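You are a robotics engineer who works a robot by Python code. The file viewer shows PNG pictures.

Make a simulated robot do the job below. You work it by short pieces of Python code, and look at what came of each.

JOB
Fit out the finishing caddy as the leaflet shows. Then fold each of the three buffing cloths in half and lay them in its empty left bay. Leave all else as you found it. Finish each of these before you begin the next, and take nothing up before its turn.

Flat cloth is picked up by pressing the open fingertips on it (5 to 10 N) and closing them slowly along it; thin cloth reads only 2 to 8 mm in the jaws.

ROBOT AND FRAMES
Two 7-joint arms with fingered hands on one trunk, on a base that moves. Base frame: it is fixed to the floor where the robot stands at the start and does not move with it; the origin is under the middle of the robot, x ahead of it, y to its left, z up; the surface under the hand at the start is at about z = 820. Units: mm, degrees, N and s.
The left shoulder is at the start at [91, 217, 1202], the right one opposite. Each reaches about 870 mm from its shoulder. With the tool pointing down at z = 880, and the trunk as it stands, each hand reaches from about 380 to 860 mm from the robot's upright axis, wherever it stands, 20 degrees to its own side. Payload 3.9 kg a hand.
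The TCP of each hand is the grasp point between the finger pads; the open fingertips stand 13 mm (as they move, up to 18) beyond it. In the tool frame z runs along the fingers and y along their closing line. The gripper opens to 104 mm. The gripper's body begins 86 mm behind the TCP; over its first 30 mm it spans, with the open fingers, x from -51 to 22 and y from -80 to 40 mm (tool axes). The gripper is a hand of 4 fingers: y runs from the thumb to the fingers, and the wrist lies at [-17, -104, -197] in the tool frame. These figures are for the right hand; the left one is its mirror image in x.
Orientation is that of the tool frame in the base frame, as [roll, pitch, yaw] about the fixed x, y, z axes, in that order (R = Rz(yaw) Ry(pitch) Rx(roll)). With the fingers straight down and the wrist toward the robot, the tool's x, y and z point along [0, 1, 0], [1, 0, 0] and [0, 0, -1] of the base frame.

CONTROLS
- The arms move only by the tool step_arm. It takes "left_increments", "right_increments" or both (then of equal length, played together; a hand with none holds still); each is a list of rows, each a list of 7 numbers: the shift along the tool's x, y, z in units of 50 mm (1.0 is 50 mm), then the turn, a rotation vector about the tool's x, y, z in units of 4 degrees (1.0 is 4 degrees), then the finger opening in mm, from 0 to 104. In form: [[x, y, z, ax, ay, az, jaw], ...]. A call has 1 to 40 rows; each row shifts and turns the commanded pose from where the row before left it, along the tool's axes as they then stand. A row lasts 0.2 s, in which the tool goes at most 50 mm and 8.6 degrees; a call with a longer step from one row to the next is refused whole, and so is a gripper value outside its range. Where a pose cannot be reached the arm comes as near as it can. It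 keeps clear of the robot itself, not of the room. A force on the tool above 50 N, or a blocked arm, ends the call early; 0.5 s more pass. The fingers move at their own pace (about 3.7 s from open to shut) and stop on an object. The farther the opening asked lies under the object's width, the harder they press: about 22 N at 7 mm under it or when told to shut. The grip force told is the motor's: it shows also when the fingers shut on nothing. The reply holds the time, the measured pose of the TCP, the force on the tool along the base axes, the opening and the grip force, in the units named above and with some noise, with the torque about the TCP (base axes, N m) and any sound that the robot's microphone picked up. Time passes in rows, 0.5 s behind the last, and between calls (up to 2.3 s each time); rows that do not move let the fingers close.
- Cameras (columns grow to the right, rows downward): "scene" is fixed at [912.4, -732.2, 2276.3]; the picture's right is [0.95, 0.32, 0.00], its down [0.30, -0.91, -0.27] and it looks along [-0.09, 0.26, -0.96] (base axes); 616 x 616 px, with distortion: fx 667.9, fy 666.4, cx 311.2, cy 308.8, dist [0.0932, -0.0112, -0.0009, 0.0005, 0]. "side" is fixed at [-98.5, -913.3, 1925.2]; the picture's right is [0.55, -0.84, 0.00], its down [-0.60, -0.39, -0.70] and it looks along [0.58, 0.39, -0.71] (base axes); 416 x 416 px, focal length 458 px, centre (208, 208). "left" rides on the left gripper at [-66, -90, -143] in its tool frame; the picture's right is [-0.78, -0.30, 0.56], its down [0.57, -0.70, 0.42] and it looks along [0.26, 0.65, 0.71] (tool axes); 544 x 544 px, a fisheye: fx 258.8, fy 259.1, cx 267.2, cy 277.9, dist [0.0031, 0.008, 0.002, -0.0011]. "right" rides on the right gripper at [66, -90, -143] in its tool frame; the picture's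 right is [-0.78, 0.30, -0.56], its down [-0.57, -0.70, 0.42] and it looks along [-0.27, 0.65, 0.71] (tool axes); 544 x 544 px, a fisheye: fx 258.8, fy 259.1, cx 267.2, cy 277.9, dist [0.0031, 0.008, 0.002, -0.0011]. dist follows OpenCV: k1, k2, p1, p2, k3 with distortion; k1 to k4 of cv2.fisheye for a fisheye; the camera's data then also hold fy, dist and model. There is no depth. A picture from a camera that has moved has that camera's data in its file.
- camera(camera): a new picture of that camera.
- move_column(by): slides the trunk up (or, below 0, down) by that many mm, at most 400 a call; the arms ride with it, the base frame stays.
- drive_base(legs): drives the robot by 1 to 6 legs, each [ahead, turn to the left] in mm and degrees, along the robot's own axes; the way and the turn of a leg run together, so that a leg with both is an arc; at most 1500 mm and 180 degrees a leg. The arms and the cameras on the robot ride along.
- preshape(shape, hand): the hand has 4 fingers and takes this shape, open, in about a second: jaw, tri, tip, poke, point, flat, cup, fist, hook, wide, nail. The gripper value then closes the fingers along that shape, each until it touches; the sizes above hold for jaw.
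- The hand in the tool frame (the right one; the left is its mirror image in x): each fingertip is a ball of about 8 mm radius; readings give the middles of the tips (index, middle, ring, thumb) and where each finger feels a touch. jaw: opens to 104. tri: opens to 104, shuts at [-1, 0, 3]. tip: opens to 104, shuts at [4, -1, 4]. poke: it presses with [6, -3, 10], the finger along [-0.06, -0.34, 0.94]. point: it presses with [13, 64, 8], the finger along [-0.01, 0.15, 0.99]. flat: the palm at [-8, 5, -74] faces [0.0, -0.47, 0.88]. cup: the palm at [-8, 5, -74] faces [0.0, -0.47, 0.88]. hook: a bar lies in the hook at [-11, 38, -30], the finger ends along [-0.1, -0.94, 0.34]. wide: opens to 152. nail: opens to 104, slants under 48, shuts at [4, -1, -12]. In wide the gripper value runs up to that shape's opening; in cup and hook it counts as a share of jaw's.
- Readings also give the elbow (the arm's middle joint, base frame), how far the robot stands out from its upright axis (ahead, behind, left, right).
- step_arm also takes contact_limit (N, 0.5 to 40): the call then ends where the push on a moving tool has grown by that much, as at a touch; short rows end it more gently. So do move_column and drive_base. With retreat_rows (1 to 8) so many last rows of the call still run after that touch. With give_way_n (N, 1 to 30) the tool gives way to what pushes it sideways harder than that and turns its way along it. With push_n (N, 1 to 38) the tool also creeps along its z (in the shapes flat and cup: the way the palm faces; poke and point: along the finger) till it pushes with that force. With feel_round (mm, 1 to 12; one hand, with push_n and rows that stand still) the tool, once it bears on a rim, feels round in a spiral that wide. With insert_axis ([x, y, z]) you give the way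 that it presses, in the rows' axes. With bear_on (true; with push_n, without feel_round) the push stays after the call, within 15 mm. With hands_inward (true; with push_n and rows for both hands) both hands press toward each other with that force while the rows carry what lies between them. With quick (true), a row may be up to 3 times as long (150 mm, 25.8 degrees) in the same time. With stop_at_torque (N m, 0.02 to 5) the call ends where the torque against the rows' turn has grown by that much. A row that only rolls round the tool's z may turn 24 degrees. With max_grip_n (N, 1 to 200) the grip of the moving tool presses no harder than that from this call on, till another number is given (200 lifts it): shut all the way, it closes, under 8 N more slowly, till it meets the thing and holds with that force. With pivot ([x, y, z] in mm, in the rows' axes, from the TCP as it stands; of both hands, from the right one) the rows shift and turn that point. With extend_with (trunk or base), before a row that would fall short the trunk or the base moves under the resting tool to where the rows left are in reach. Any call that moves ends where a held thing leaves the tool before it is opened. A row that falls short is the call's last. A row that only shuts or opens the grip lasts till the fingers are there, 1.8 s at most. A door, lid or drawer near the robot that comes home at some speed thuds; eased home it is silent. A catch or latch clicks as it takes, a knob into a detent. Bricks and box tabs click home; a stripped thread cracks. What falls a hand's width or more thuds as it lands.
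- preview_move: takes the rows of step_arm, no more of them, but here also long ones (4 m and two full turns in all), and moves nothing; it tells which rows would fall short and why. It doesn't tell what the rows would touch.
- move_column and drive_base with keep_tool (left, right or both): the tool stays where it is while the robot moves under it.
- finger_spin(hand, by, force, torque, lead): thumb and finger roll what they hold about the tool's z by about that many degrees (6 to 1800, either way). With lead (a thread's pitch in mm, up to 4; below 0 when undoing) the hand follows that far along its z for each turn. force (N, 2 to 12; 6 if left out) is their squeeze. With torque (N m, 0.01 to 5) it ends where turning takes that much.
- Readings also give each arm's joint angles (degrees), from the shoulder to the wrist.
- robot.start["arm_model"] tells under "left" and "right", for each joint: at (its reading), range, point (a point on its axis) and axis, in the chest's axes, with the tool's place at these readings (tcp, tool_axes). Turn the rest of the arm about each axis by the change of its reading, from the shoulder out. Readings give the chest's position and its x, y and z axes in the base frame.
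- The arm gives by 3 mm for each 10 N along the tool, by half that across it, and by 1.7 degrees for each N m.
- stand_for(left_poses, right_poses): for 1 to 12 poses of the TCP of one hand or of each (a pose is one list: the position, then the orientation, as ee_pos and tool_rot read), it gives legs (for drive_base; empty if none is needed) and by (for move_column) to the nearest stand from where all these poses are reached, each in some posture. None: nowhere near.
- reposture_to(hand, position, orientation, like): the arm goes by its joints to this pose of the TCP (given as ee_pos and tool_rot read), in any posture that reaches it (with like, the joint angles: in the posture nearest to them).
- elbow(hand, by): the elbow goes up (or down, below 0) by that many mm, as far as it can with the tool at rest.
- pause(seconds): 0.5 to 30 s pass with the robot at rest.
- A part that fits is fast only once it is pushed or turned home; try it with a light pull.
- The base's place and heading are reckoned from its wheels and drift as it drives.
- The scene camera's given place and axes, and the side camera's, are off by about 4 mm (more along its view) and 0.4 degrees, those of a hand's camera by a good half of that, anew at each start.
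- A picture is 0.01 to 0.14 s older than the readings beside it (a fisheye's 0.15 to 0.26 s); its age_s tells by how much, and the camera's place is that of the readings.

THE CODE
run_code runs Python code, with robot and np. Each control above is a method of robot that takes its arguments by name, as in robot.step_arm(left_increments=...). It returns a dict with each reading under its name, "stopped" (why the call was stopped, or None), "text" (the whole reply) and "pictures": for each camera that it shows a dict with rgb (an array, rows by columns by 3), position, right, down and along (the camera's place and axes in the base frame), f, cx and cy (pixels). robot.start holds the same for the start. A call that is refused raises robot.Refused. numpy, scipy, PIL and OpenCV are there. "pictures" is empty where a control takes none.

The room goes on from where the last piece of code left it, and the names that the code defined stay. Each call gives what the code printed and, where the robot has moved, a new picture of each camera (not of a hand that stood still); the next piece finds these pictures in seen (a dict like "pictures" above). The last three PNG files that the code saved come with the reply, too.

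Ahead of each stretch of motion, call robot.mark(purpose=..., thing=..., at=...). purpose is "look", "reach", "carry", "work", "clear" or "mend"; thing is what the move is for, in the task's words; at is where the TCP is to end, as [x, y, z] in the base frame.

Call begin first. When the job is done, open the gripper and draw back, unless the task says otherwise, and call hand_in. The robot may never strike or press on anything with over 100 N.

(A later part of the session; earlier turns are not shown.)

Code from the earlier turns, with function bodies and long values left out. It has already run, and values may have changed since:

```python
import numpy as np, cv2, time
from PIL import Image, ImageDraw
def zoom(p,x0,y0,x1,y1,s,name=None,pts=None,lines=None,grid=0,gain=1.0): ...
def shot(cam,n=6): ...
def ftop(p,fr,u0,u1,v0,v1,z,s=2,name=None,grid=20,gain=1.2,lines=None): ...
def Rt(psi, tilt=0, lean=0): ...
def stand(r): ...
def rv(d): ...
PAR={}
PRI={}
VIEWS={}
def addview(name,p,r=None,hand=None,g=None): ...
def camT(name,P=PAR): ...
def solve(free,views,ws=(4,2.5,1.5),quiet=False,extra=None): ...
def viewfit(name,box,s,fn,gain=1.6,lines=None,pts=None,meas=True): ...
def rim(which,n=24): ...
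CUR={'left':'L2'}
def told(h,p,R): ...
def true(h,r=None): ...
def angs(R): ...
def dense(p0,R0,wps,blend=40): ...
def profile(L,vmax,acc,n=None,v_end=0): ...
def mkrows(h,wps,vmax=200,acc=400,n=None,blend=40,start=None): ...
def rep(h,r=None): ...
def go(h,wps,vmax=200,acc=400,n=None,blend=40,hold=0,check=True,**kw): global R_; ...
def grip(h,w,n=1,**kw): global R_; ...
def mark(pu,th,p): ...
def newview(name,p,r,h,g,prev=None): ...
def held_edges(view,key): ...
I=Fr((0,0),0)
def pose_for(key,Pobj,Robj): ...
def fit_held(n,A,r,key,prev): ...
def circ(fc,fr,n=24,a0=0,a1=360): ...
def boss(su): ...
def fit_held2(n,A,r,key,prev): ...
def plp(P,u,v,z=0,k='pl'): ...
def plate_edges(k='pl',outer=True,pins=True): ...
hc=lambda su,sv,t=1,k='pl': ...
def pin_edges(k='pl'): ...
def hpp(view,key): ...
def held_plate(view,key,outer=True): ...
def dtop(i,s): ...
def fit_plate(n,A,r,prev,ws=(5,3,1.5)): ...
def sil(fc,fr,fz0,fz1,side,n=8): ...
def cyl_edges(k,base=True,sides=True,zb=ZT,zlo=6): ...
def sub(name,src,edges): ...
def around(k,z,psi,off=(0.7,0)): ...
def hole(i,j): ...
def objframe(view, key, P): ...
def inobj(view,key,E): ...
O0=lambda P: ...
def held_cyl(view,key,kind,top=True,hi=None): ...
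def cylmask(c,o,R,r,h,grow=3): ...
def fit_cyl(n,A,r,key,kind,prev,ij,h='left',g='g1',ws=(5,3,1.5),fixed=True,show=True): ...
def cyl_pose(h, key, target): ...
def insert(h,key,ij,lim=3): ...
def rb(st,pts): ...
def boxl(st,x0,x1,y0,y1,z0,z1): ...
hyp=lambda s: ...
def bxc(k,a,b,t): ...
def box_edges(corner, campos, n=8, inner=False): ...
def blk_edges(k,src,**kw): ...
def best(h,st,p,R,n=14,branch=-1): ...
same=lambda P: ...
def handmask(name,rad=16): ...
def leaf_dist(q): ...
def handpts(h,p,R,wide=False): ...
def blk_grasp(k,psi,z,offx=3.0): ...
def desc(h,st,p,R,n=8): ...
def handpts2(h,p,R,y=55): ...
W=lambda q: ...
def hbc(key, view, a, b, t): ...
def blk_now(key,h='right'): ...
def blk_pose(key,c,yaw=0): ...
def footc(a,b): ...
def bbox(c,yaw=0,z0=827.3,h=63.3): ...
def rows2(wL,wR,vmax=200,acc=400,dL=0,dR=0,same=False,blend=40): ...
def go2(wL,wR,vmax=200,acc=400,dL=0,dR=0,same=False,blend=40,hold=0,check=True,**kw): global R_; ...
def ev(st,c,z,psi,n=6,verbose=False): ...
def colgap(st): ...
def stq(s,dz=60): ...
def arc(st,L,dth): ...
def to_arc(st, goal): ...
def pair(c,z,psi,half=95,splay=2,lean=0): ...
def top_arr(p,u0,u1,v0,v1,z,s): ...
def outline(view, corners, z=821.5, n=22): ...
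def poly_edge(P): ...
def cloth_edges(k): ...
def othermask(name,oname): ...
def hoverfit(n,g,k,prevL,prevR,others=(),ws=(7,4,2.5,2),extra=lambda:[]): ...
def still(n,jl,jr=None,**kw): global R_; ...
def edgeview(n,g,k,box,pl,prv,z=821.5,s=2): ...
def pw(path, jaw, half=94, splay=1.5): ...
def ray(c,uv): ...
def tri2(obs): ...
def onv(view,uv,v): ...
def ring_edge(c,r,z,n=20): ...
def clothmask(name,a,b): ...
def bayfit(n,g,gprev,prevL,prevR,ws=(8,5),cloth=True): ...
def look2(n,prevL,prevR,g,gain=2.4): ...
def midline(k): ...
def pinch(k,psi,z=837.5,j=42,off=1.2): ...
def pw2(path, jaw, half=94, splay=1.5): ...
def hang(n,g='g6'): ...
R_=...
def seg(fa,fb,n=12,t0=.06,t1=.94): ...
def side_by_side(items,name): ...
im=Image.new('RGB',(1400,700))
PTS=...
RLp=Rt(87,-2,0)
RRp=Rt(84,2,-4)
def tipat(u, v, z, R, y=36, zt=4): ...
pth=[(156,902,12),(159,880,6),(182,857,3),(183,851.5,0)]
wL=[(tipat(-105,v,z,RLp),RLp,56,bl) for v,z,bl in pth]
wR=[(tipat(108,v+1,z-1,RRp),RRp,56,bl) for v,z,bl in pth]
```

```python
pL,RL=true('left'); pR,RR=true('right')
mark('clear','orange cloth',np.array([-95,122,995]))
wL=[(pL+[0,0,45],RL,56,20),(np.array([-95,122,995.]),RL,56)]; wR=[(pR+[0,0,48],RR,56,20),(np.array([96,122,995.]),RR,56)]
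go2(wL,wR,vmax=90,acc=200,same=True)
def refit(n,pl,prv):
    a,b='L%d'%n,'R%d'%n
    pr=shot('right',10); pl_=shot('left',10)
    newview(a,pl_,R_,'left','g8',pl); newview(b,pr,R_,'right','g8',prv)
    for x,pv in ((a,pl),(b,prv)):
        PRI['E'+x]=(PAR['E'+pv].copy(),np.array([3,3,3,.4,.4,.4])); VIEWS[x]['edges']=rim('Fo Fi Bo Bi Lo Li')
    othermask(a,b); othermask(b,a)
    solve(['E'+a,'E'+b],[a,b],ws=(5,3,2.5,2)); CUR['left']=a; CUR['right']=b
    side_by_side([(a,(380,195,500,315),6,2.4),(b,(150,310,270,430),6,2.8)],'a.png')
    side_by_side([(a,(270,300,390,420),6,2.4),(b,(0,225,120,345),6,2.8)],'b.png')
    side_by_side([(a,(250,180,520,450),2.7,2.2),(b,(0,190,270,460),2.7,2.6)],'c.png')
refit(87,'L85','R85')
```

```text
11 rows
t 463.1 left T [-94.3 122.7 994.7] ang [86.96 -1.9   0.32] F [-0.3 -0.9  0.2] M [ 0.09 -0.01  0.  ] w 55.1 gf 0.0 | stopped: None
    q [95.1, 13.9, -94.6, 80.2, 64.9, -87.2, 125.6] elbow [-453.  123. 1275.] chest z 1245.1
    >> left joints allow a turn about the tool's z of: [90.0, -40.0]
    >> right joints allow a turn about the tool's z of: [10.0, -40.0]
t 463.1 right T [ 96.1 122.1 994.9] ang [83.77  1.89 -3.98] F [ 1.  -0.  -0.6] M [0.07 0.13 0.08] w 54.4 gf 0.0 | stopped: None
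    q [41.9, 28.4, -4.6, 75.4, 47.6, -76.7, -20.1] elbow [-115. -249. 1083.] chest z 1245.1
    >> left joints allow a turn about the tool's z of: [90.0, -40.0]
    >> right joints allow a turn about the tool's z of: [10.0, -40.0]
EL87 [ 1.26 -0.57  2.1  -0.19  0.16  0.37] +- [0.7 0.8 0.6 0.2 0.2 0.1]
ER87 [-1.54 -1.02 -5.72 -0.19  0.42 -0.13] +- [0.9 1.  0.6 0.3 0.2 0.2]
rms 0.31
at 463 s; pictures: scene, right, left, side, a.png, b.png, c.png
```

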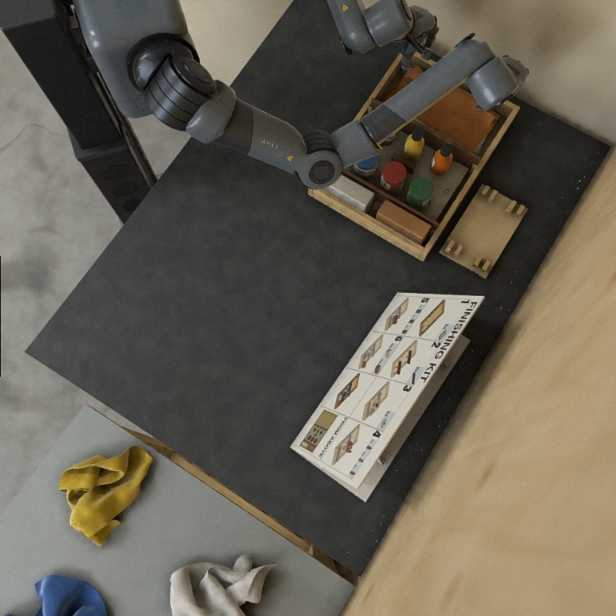

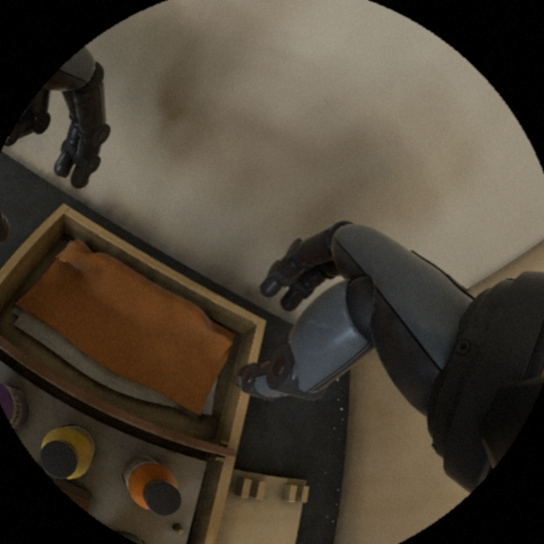

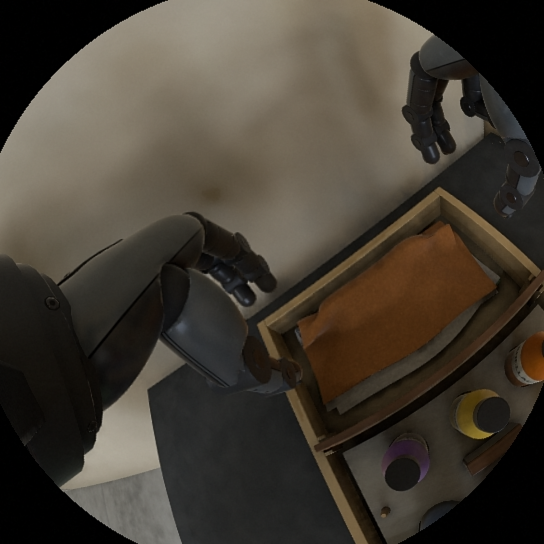

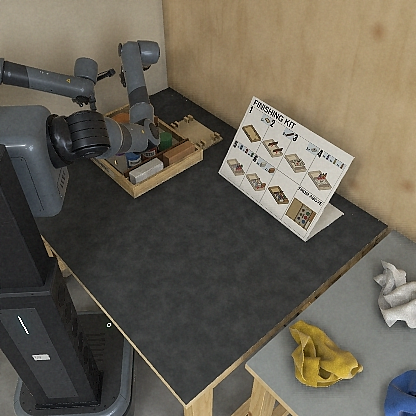

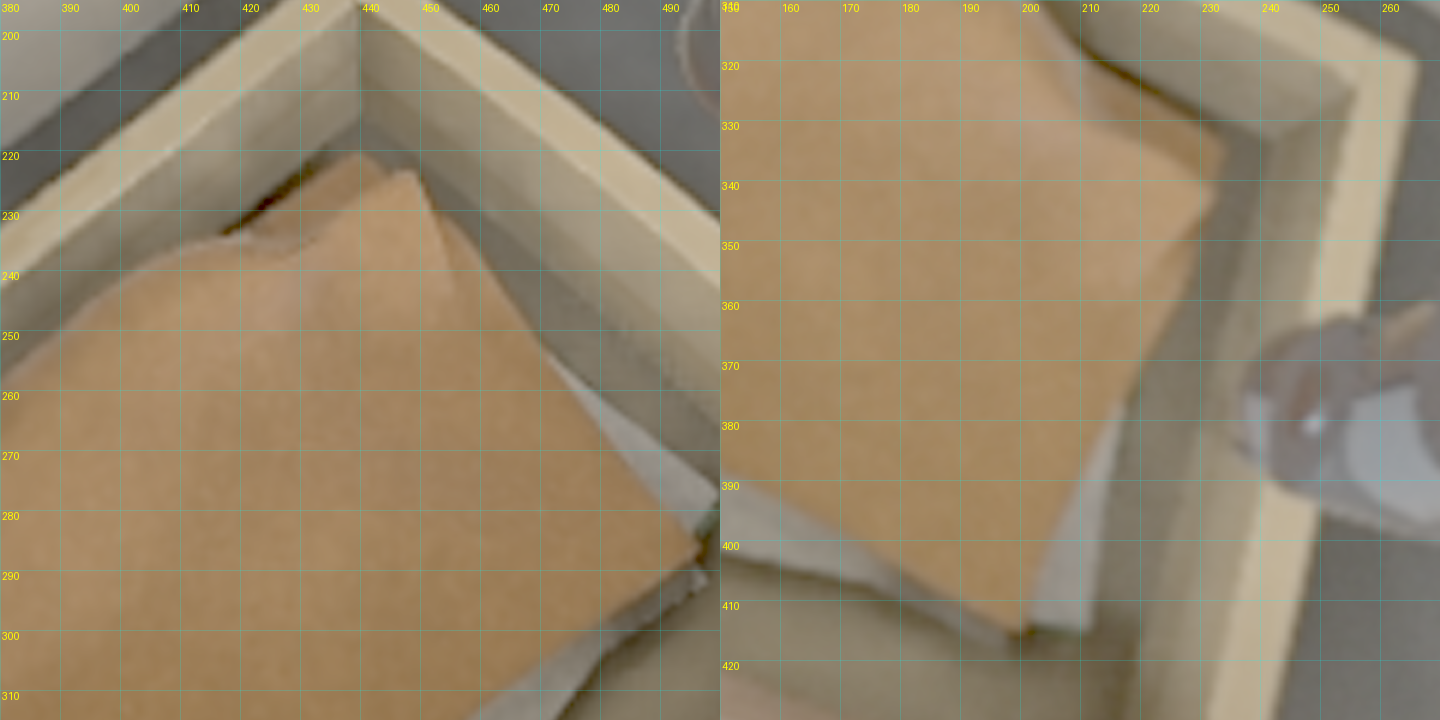

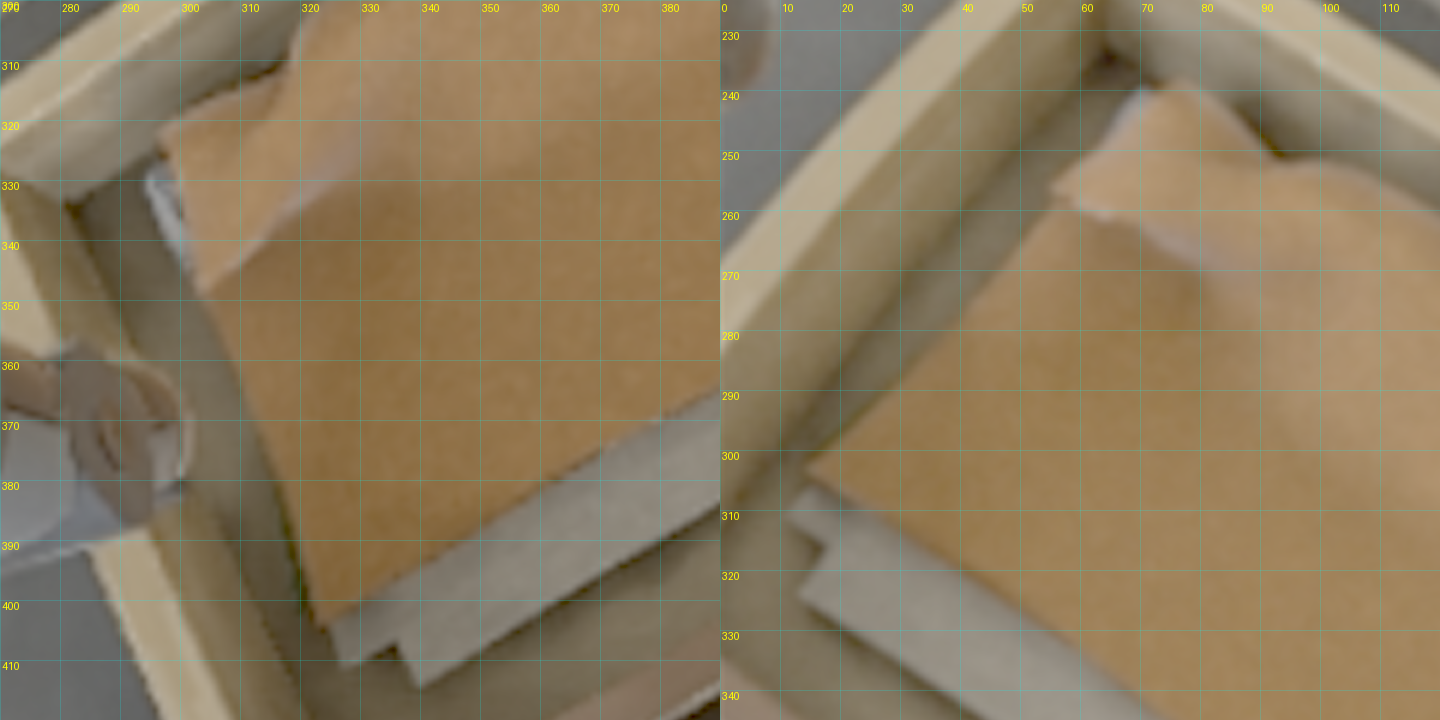

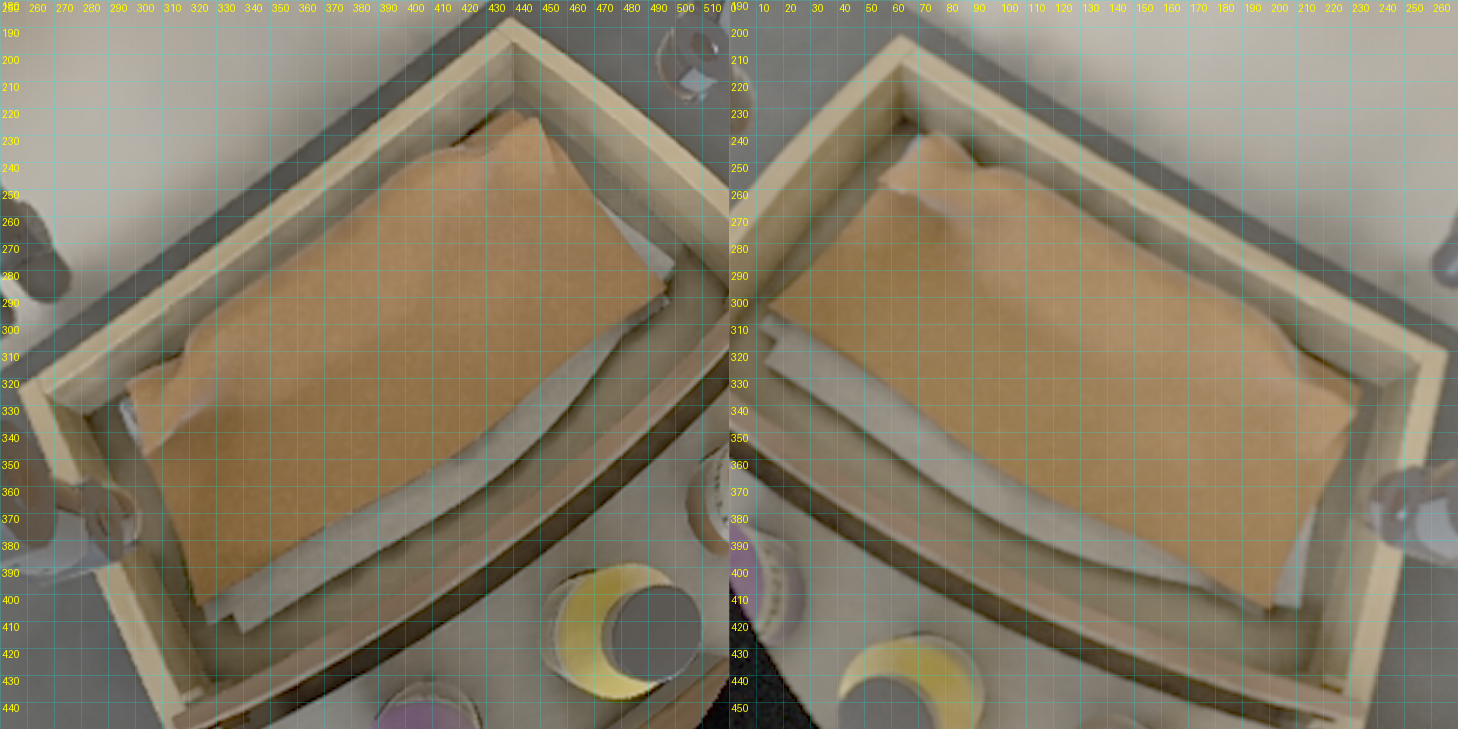

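```python
PTS=[('far crease corner',(440,220.5),(234,334.5)),('far ridge top',(449,223.5),(232.5,342)),('far free corner',(497,287),(201.5,415)),
     ('near crease corner',(296,322.5),(77,238)),('near white crease',(294,330),(69.5,239.5)),('near ridge top',(303,349),(55,256)),('near free corner',(323.5,404.5),(14,303)),
     ('white near corner',(339.5,414.5),(13,324)),('white near lower corner',(327,411.5),(11,310))]
for nm,a_,b_ in PTS: print(nm,tri2([('L87',a_),('R87',b_)]))
sc=shot('scene',10); sd=shot('side',10); addview('sc87',sc,g='scene'); addview('sd87',sd,g='side')
zoom(camT('sc87'),370,50,520,170,6,'b.png',gain=2.2,grid=10)
ims=[ftop(camT(v_),I,-165,165,30,225,z_,2.2,None,grid=20,gain=2.2) for v_,z_ in(('L87',860),('R87',860),('sc87',860))]
im=Image.new('RGB',(3*ims[0].width,ims[0].height))
for i,x in enumerate(ims): im.paste(x,(i*x.width,0))
im.save('a.png')
for v_ in ('L87','R87'): print(camT(v_)['position'].round(0))
```

```text
far crease corner (array([127.8, 189.2, 842.1]), [0.1, 0.1])
far ridge top (array([120.7, 166.5, 863.8]), [0.5, 0.5])
far free corner (array([121. ,  75.2, 828.6]), [0.7, 0.7])
near crease corner (array([-109.5,  189.6,  858.8]), [0.3, 0.3])
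near white crease (array([-116.7,  182.9,  857.6]), [0.2, 0.2])
near ridge top (array([-118.1,  155. ,  855.1]), [0.3, 0.3])
near free corner (array([-129.5,   84.3,  843.2]), [0.2, 0.2])
white near corner (array([-120.7,   65.7,  832.9]), [0.2, 0.2])
white near lower corner (array([-132.3,   76.7,  834.1]), [0.3, 0.3])
[ -40.   28. 1138.]
[  22.   29. 1133.]
at 463 s; pictures: b.png, a.png
```

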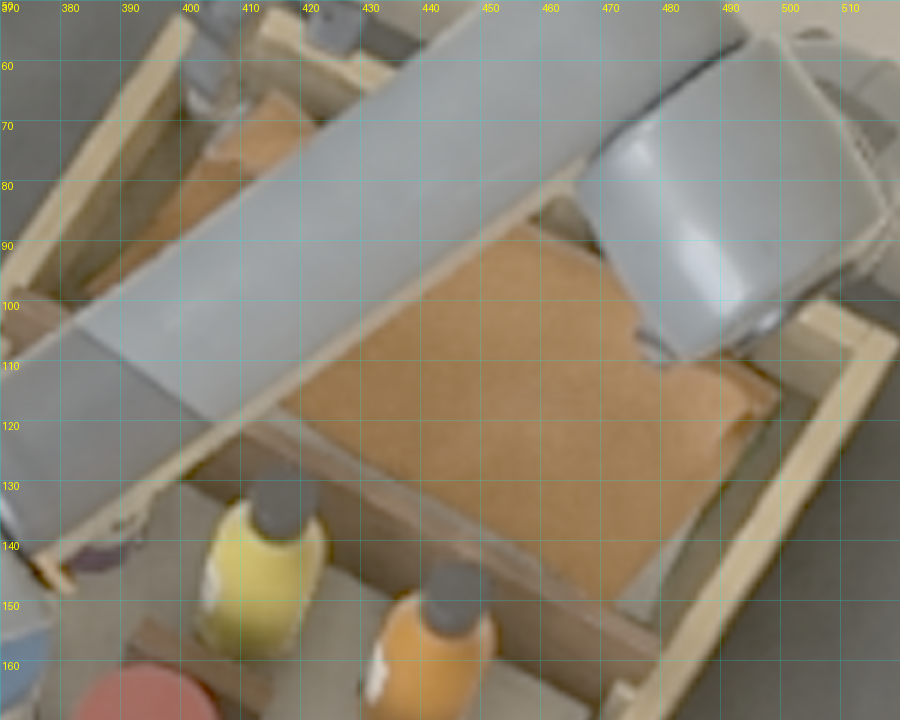

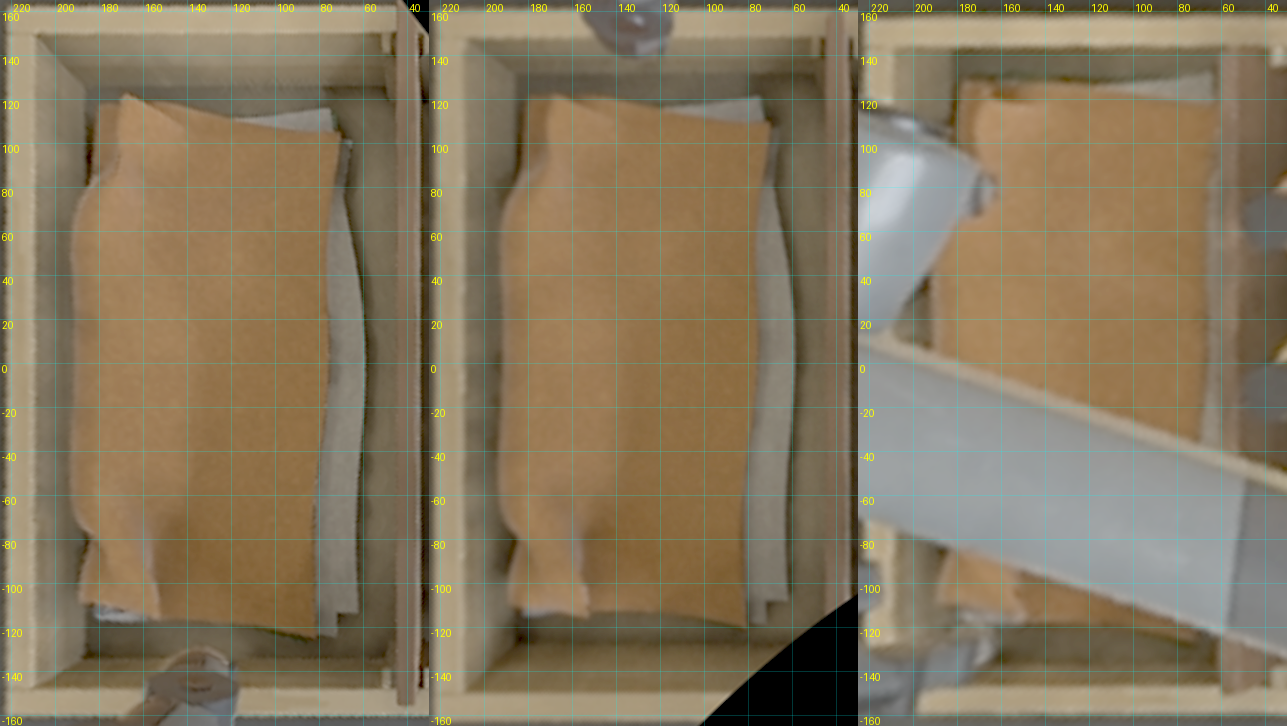

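```python
pL,RL=true('left'); pR,RR=true('right')
back=-rv([0,0,51.7])[:,0]
mark('clear','finishing caddy',pL+back*420+[0,0,65])
go2([(pL+back*40+[0,0,65],RL,104)],[(pR+back*40+[0,0,65],RR,104)],vmax=80,acc=200,same=True)
assert R_['stopped'] is None
R_=robot.drive_base(legs=[[-380,0]]); print(R_['stopped'],np.round(stand(R_),1)); rep('left'); rep('right')
sc=shot('scene',12); sd=shot('side',12); addview('sc88',sc,g='scene'); addview('sd88',sd,g='side')
zoom(camT('sc88'),295,35,545,290,4,'a.png',gain=1.5)
s0=robot.start['pictures']['scene']['rgb']; 
im=Image.new('RGB',(1232,616)); im.paste(Image.fromarray(s0.astype(np.uint8)),(0,0)); im.paste(Image.fromarray(sc['rgb'].clip(0,255).astype(np.uint8)),(616,0)); im.save('b.png')
s1=robot.start['pictures']['side']['rgb']
im=Image.new('RGB',(832,416)); im.paste(Image.fromarray(s1.astype(np.uint8)),(0,0)); im.paste(Image.fromarray(sd['rgb'].clip(0,255).astype(np.uint8)),(416,0)); im.resize((1456,728),Image.LANCZOS).save('c.png')
```

```text
7 rows
t 465.0 left T [-120.    91.4 1059.4] ang [87.07 -2.05  0.3 ] F [-0.4 -0.9  0.2] M [ 0.11 -0.03 -0.01] w 97.3 gf 0.1 | stopped: None
    q [99.8, 19.7, -88.9, 92.2, 69.2, -94.9, 128.9] elbow [-469.  134. 1313.] chest z 1246.7
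    >> left joints allow a turn about the tool's z of: [190.0, -60.0]
    >> right joints allow a turn about the tool's z of: [10.0, -70.0]
t 465.0 right T [  72.2   90.4 1058.9] ang [84.16  2.   -3.77] F [ 0.5  0.1 -0.4] M [0.04 0.06 0.02] w 96.2 gf 0.0 | stopped: None
    q [39.5, 31.1, -1.2, 89.2, 49.4, -87.0, -13.9] elbow [-110. -267. 1083.] chest z 1246.7
    >> left joints allow a turn about the tool's z of: [190.0, -60.0]
    >> right joints allow a turn about the tool's z of: [10.0, -70.0]
None [-801.  -585.7   51.1   63.9]
t 468.0 left T [-361.  -222.1 1059.9] ang [86.57 -2.05  0.3 ] F [-0.2 -0.8  0.1] M [ 0.08 -0.02 -0.01] w 97.3 gf 0.0 | stopped: None
    q [99.8, 19.7, -88.9, 92.2, 69.2, -94.9, 128.9] elbow [-708. -177. 1313.] chest z 1246.9
t 468.0 right T [-168.5 -224.7 1059.9] ang [83.66  1.99 -3.76] F [ 0.4  0.1 -0.7] M [0.05 0.07 0.03] w 96.2 gf 0.0 | stopped: None
    q [39.6, 31.1, -1.2, 89.2, 49.4, -87.1, -13.9] elbow [-353. -581. 1083.] chest z 1246.9
at 477 s; pictures: scene, right, left, side, a.png, b.png, c.png
```

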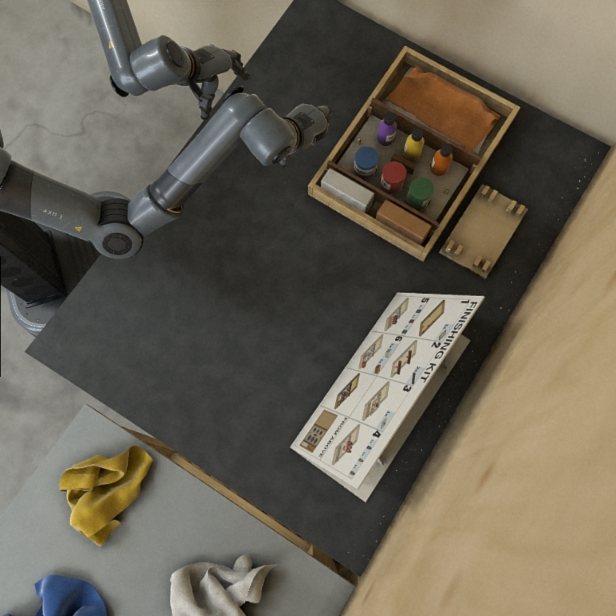

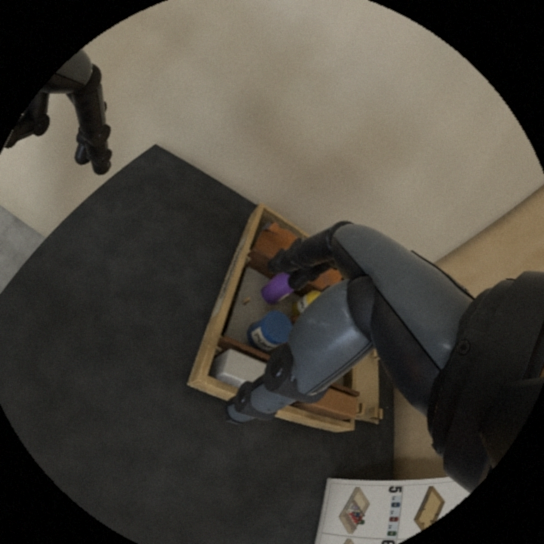

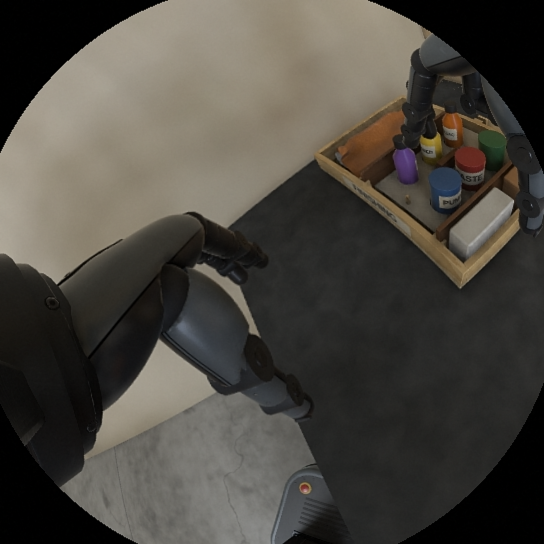

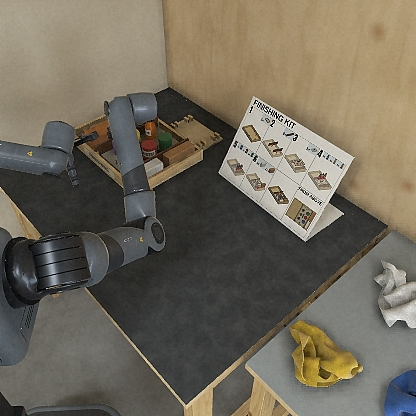

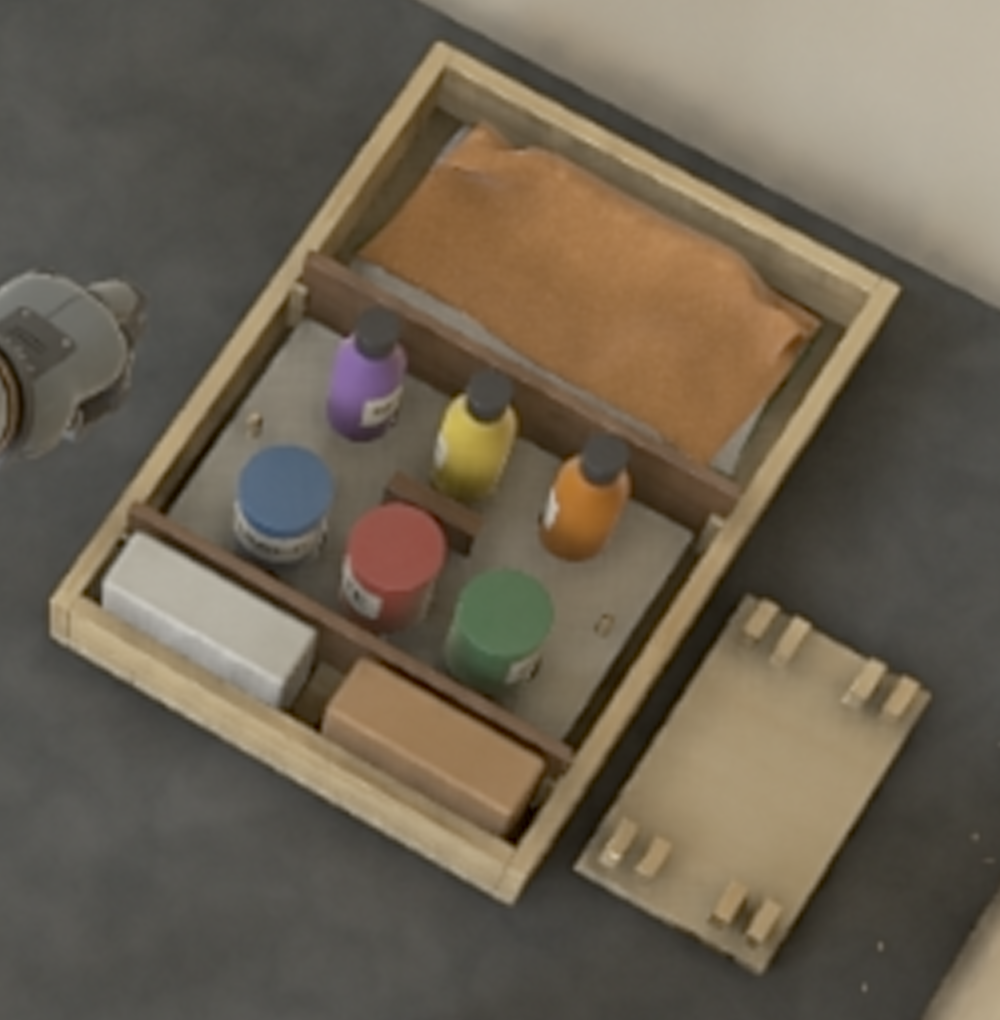

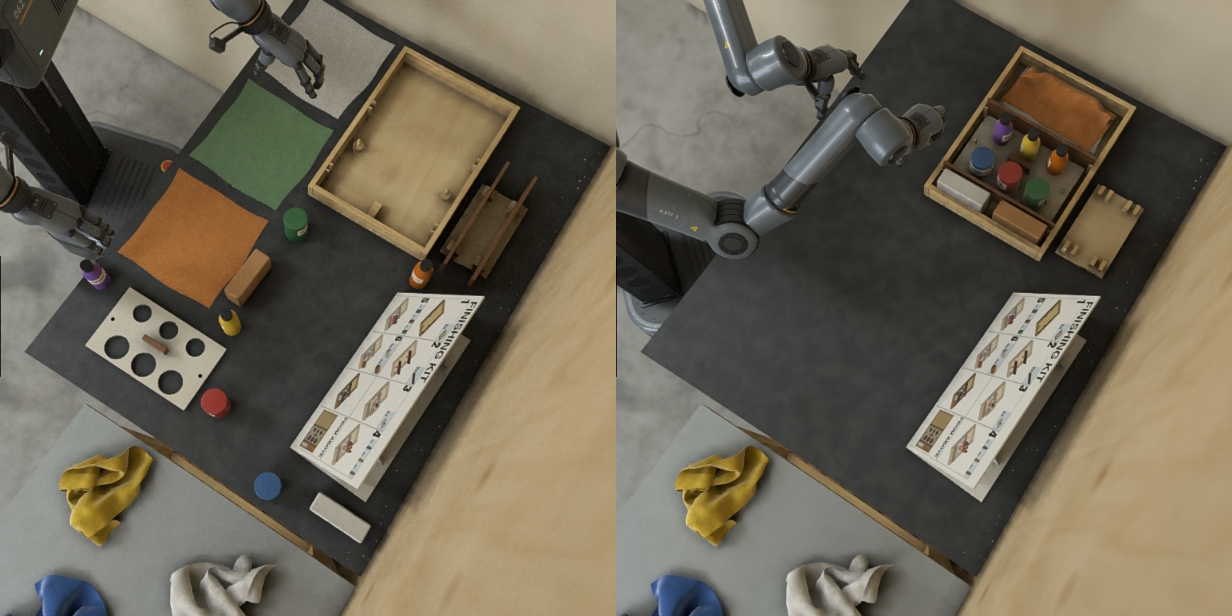

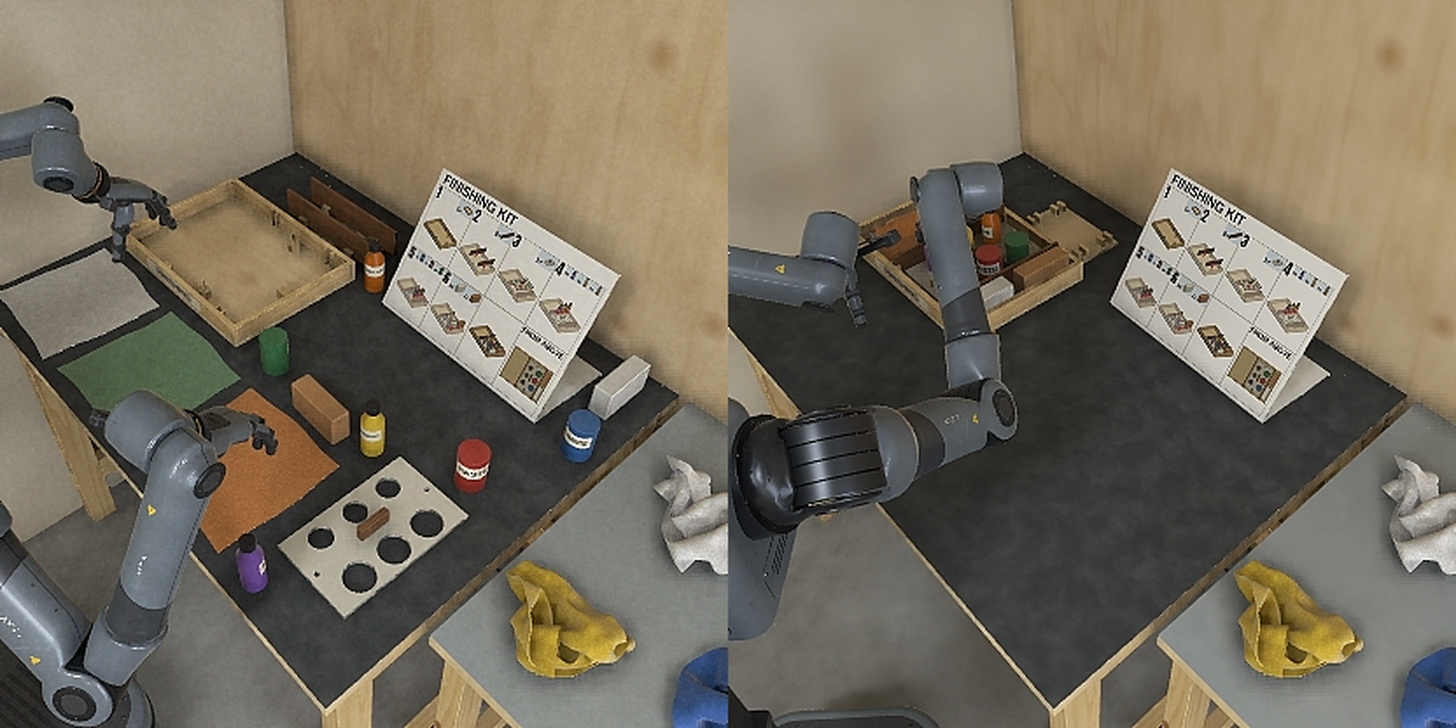

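```python
side_by_side([('R80',(380,160,440,230),11,1.6),('L80',(305,5,365,55),11,1.6)],'a.png')
pl_=shot('left',12); newview('L88',pl_,R_,'left','g8','L87')
zoom(camT('L88'),305,85,544,300,4.4,'b.png',gain=2.2)
ftop(camT('sc88'),I,-180,180,-240,240,880,2,'c.png',grid=40,gain=1.6)
```

```text
at 482 s; pictures: a.png, b.png, c.png
```

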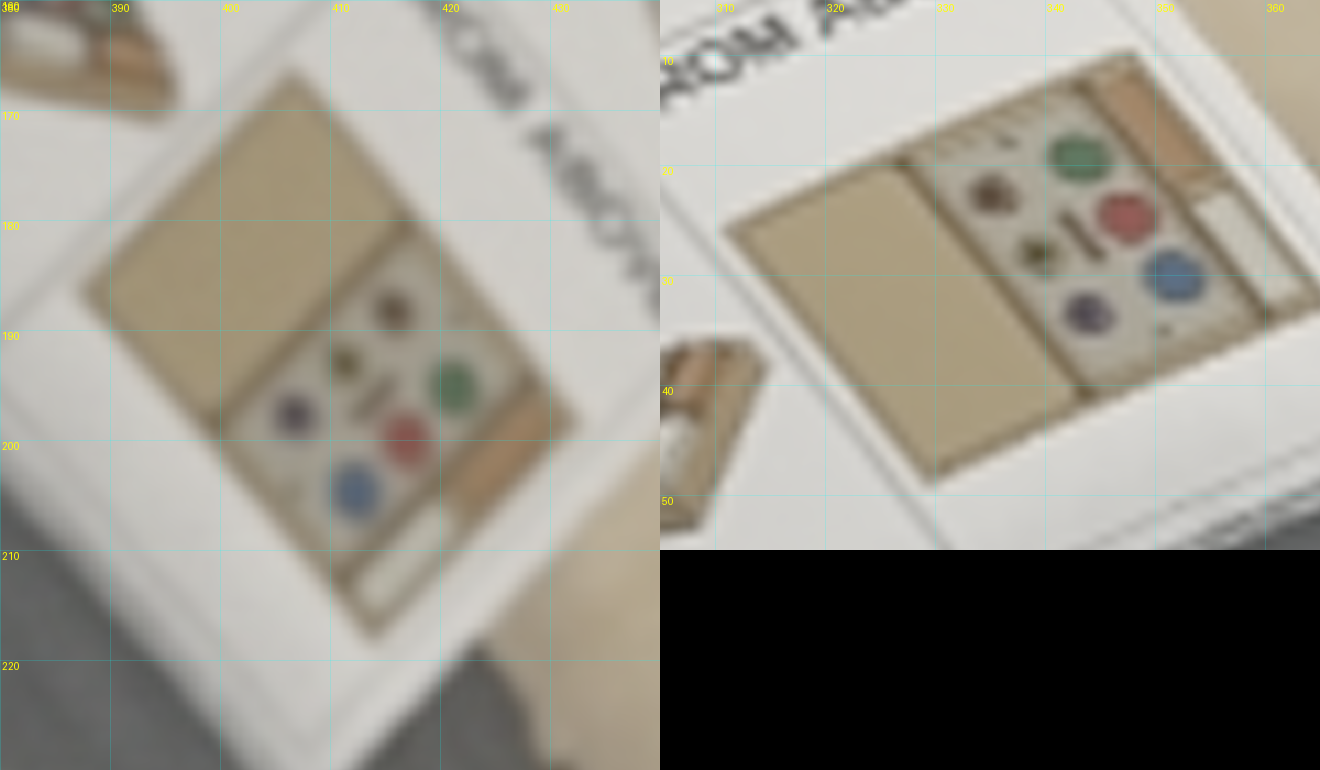

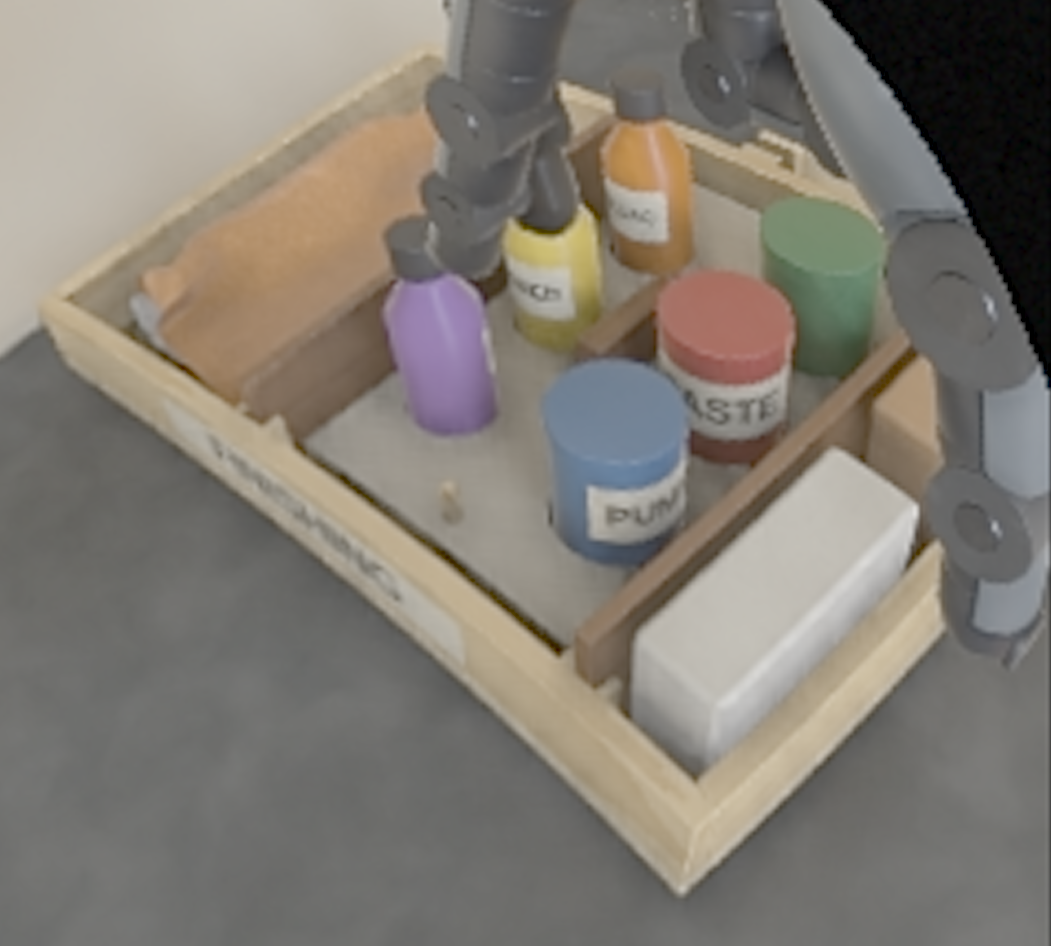

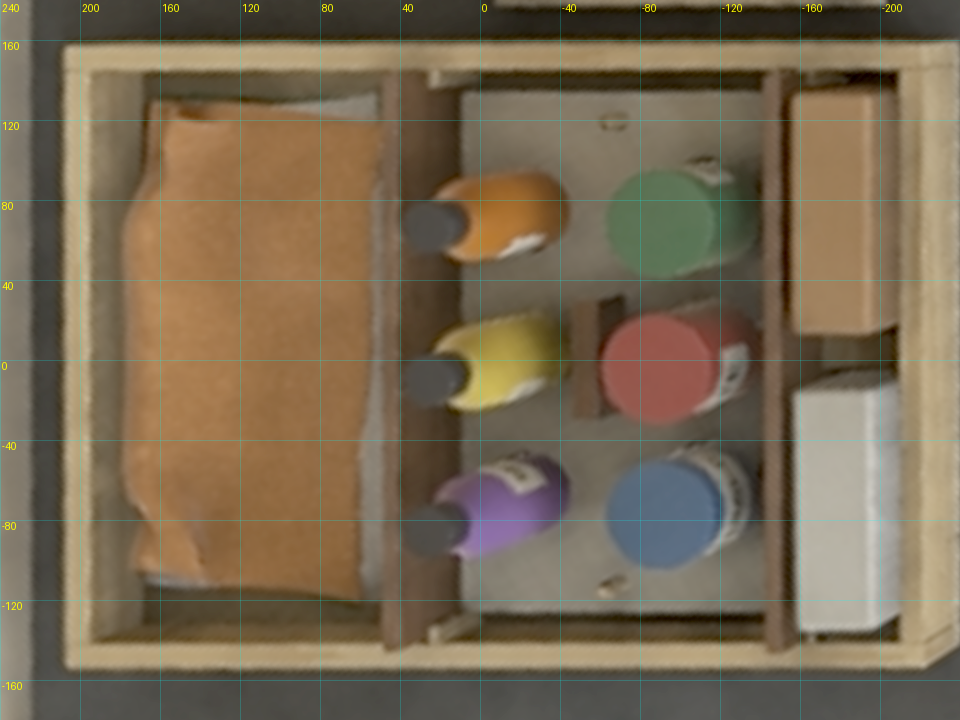

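Request:
hand_in()

```text
Handed in.
```

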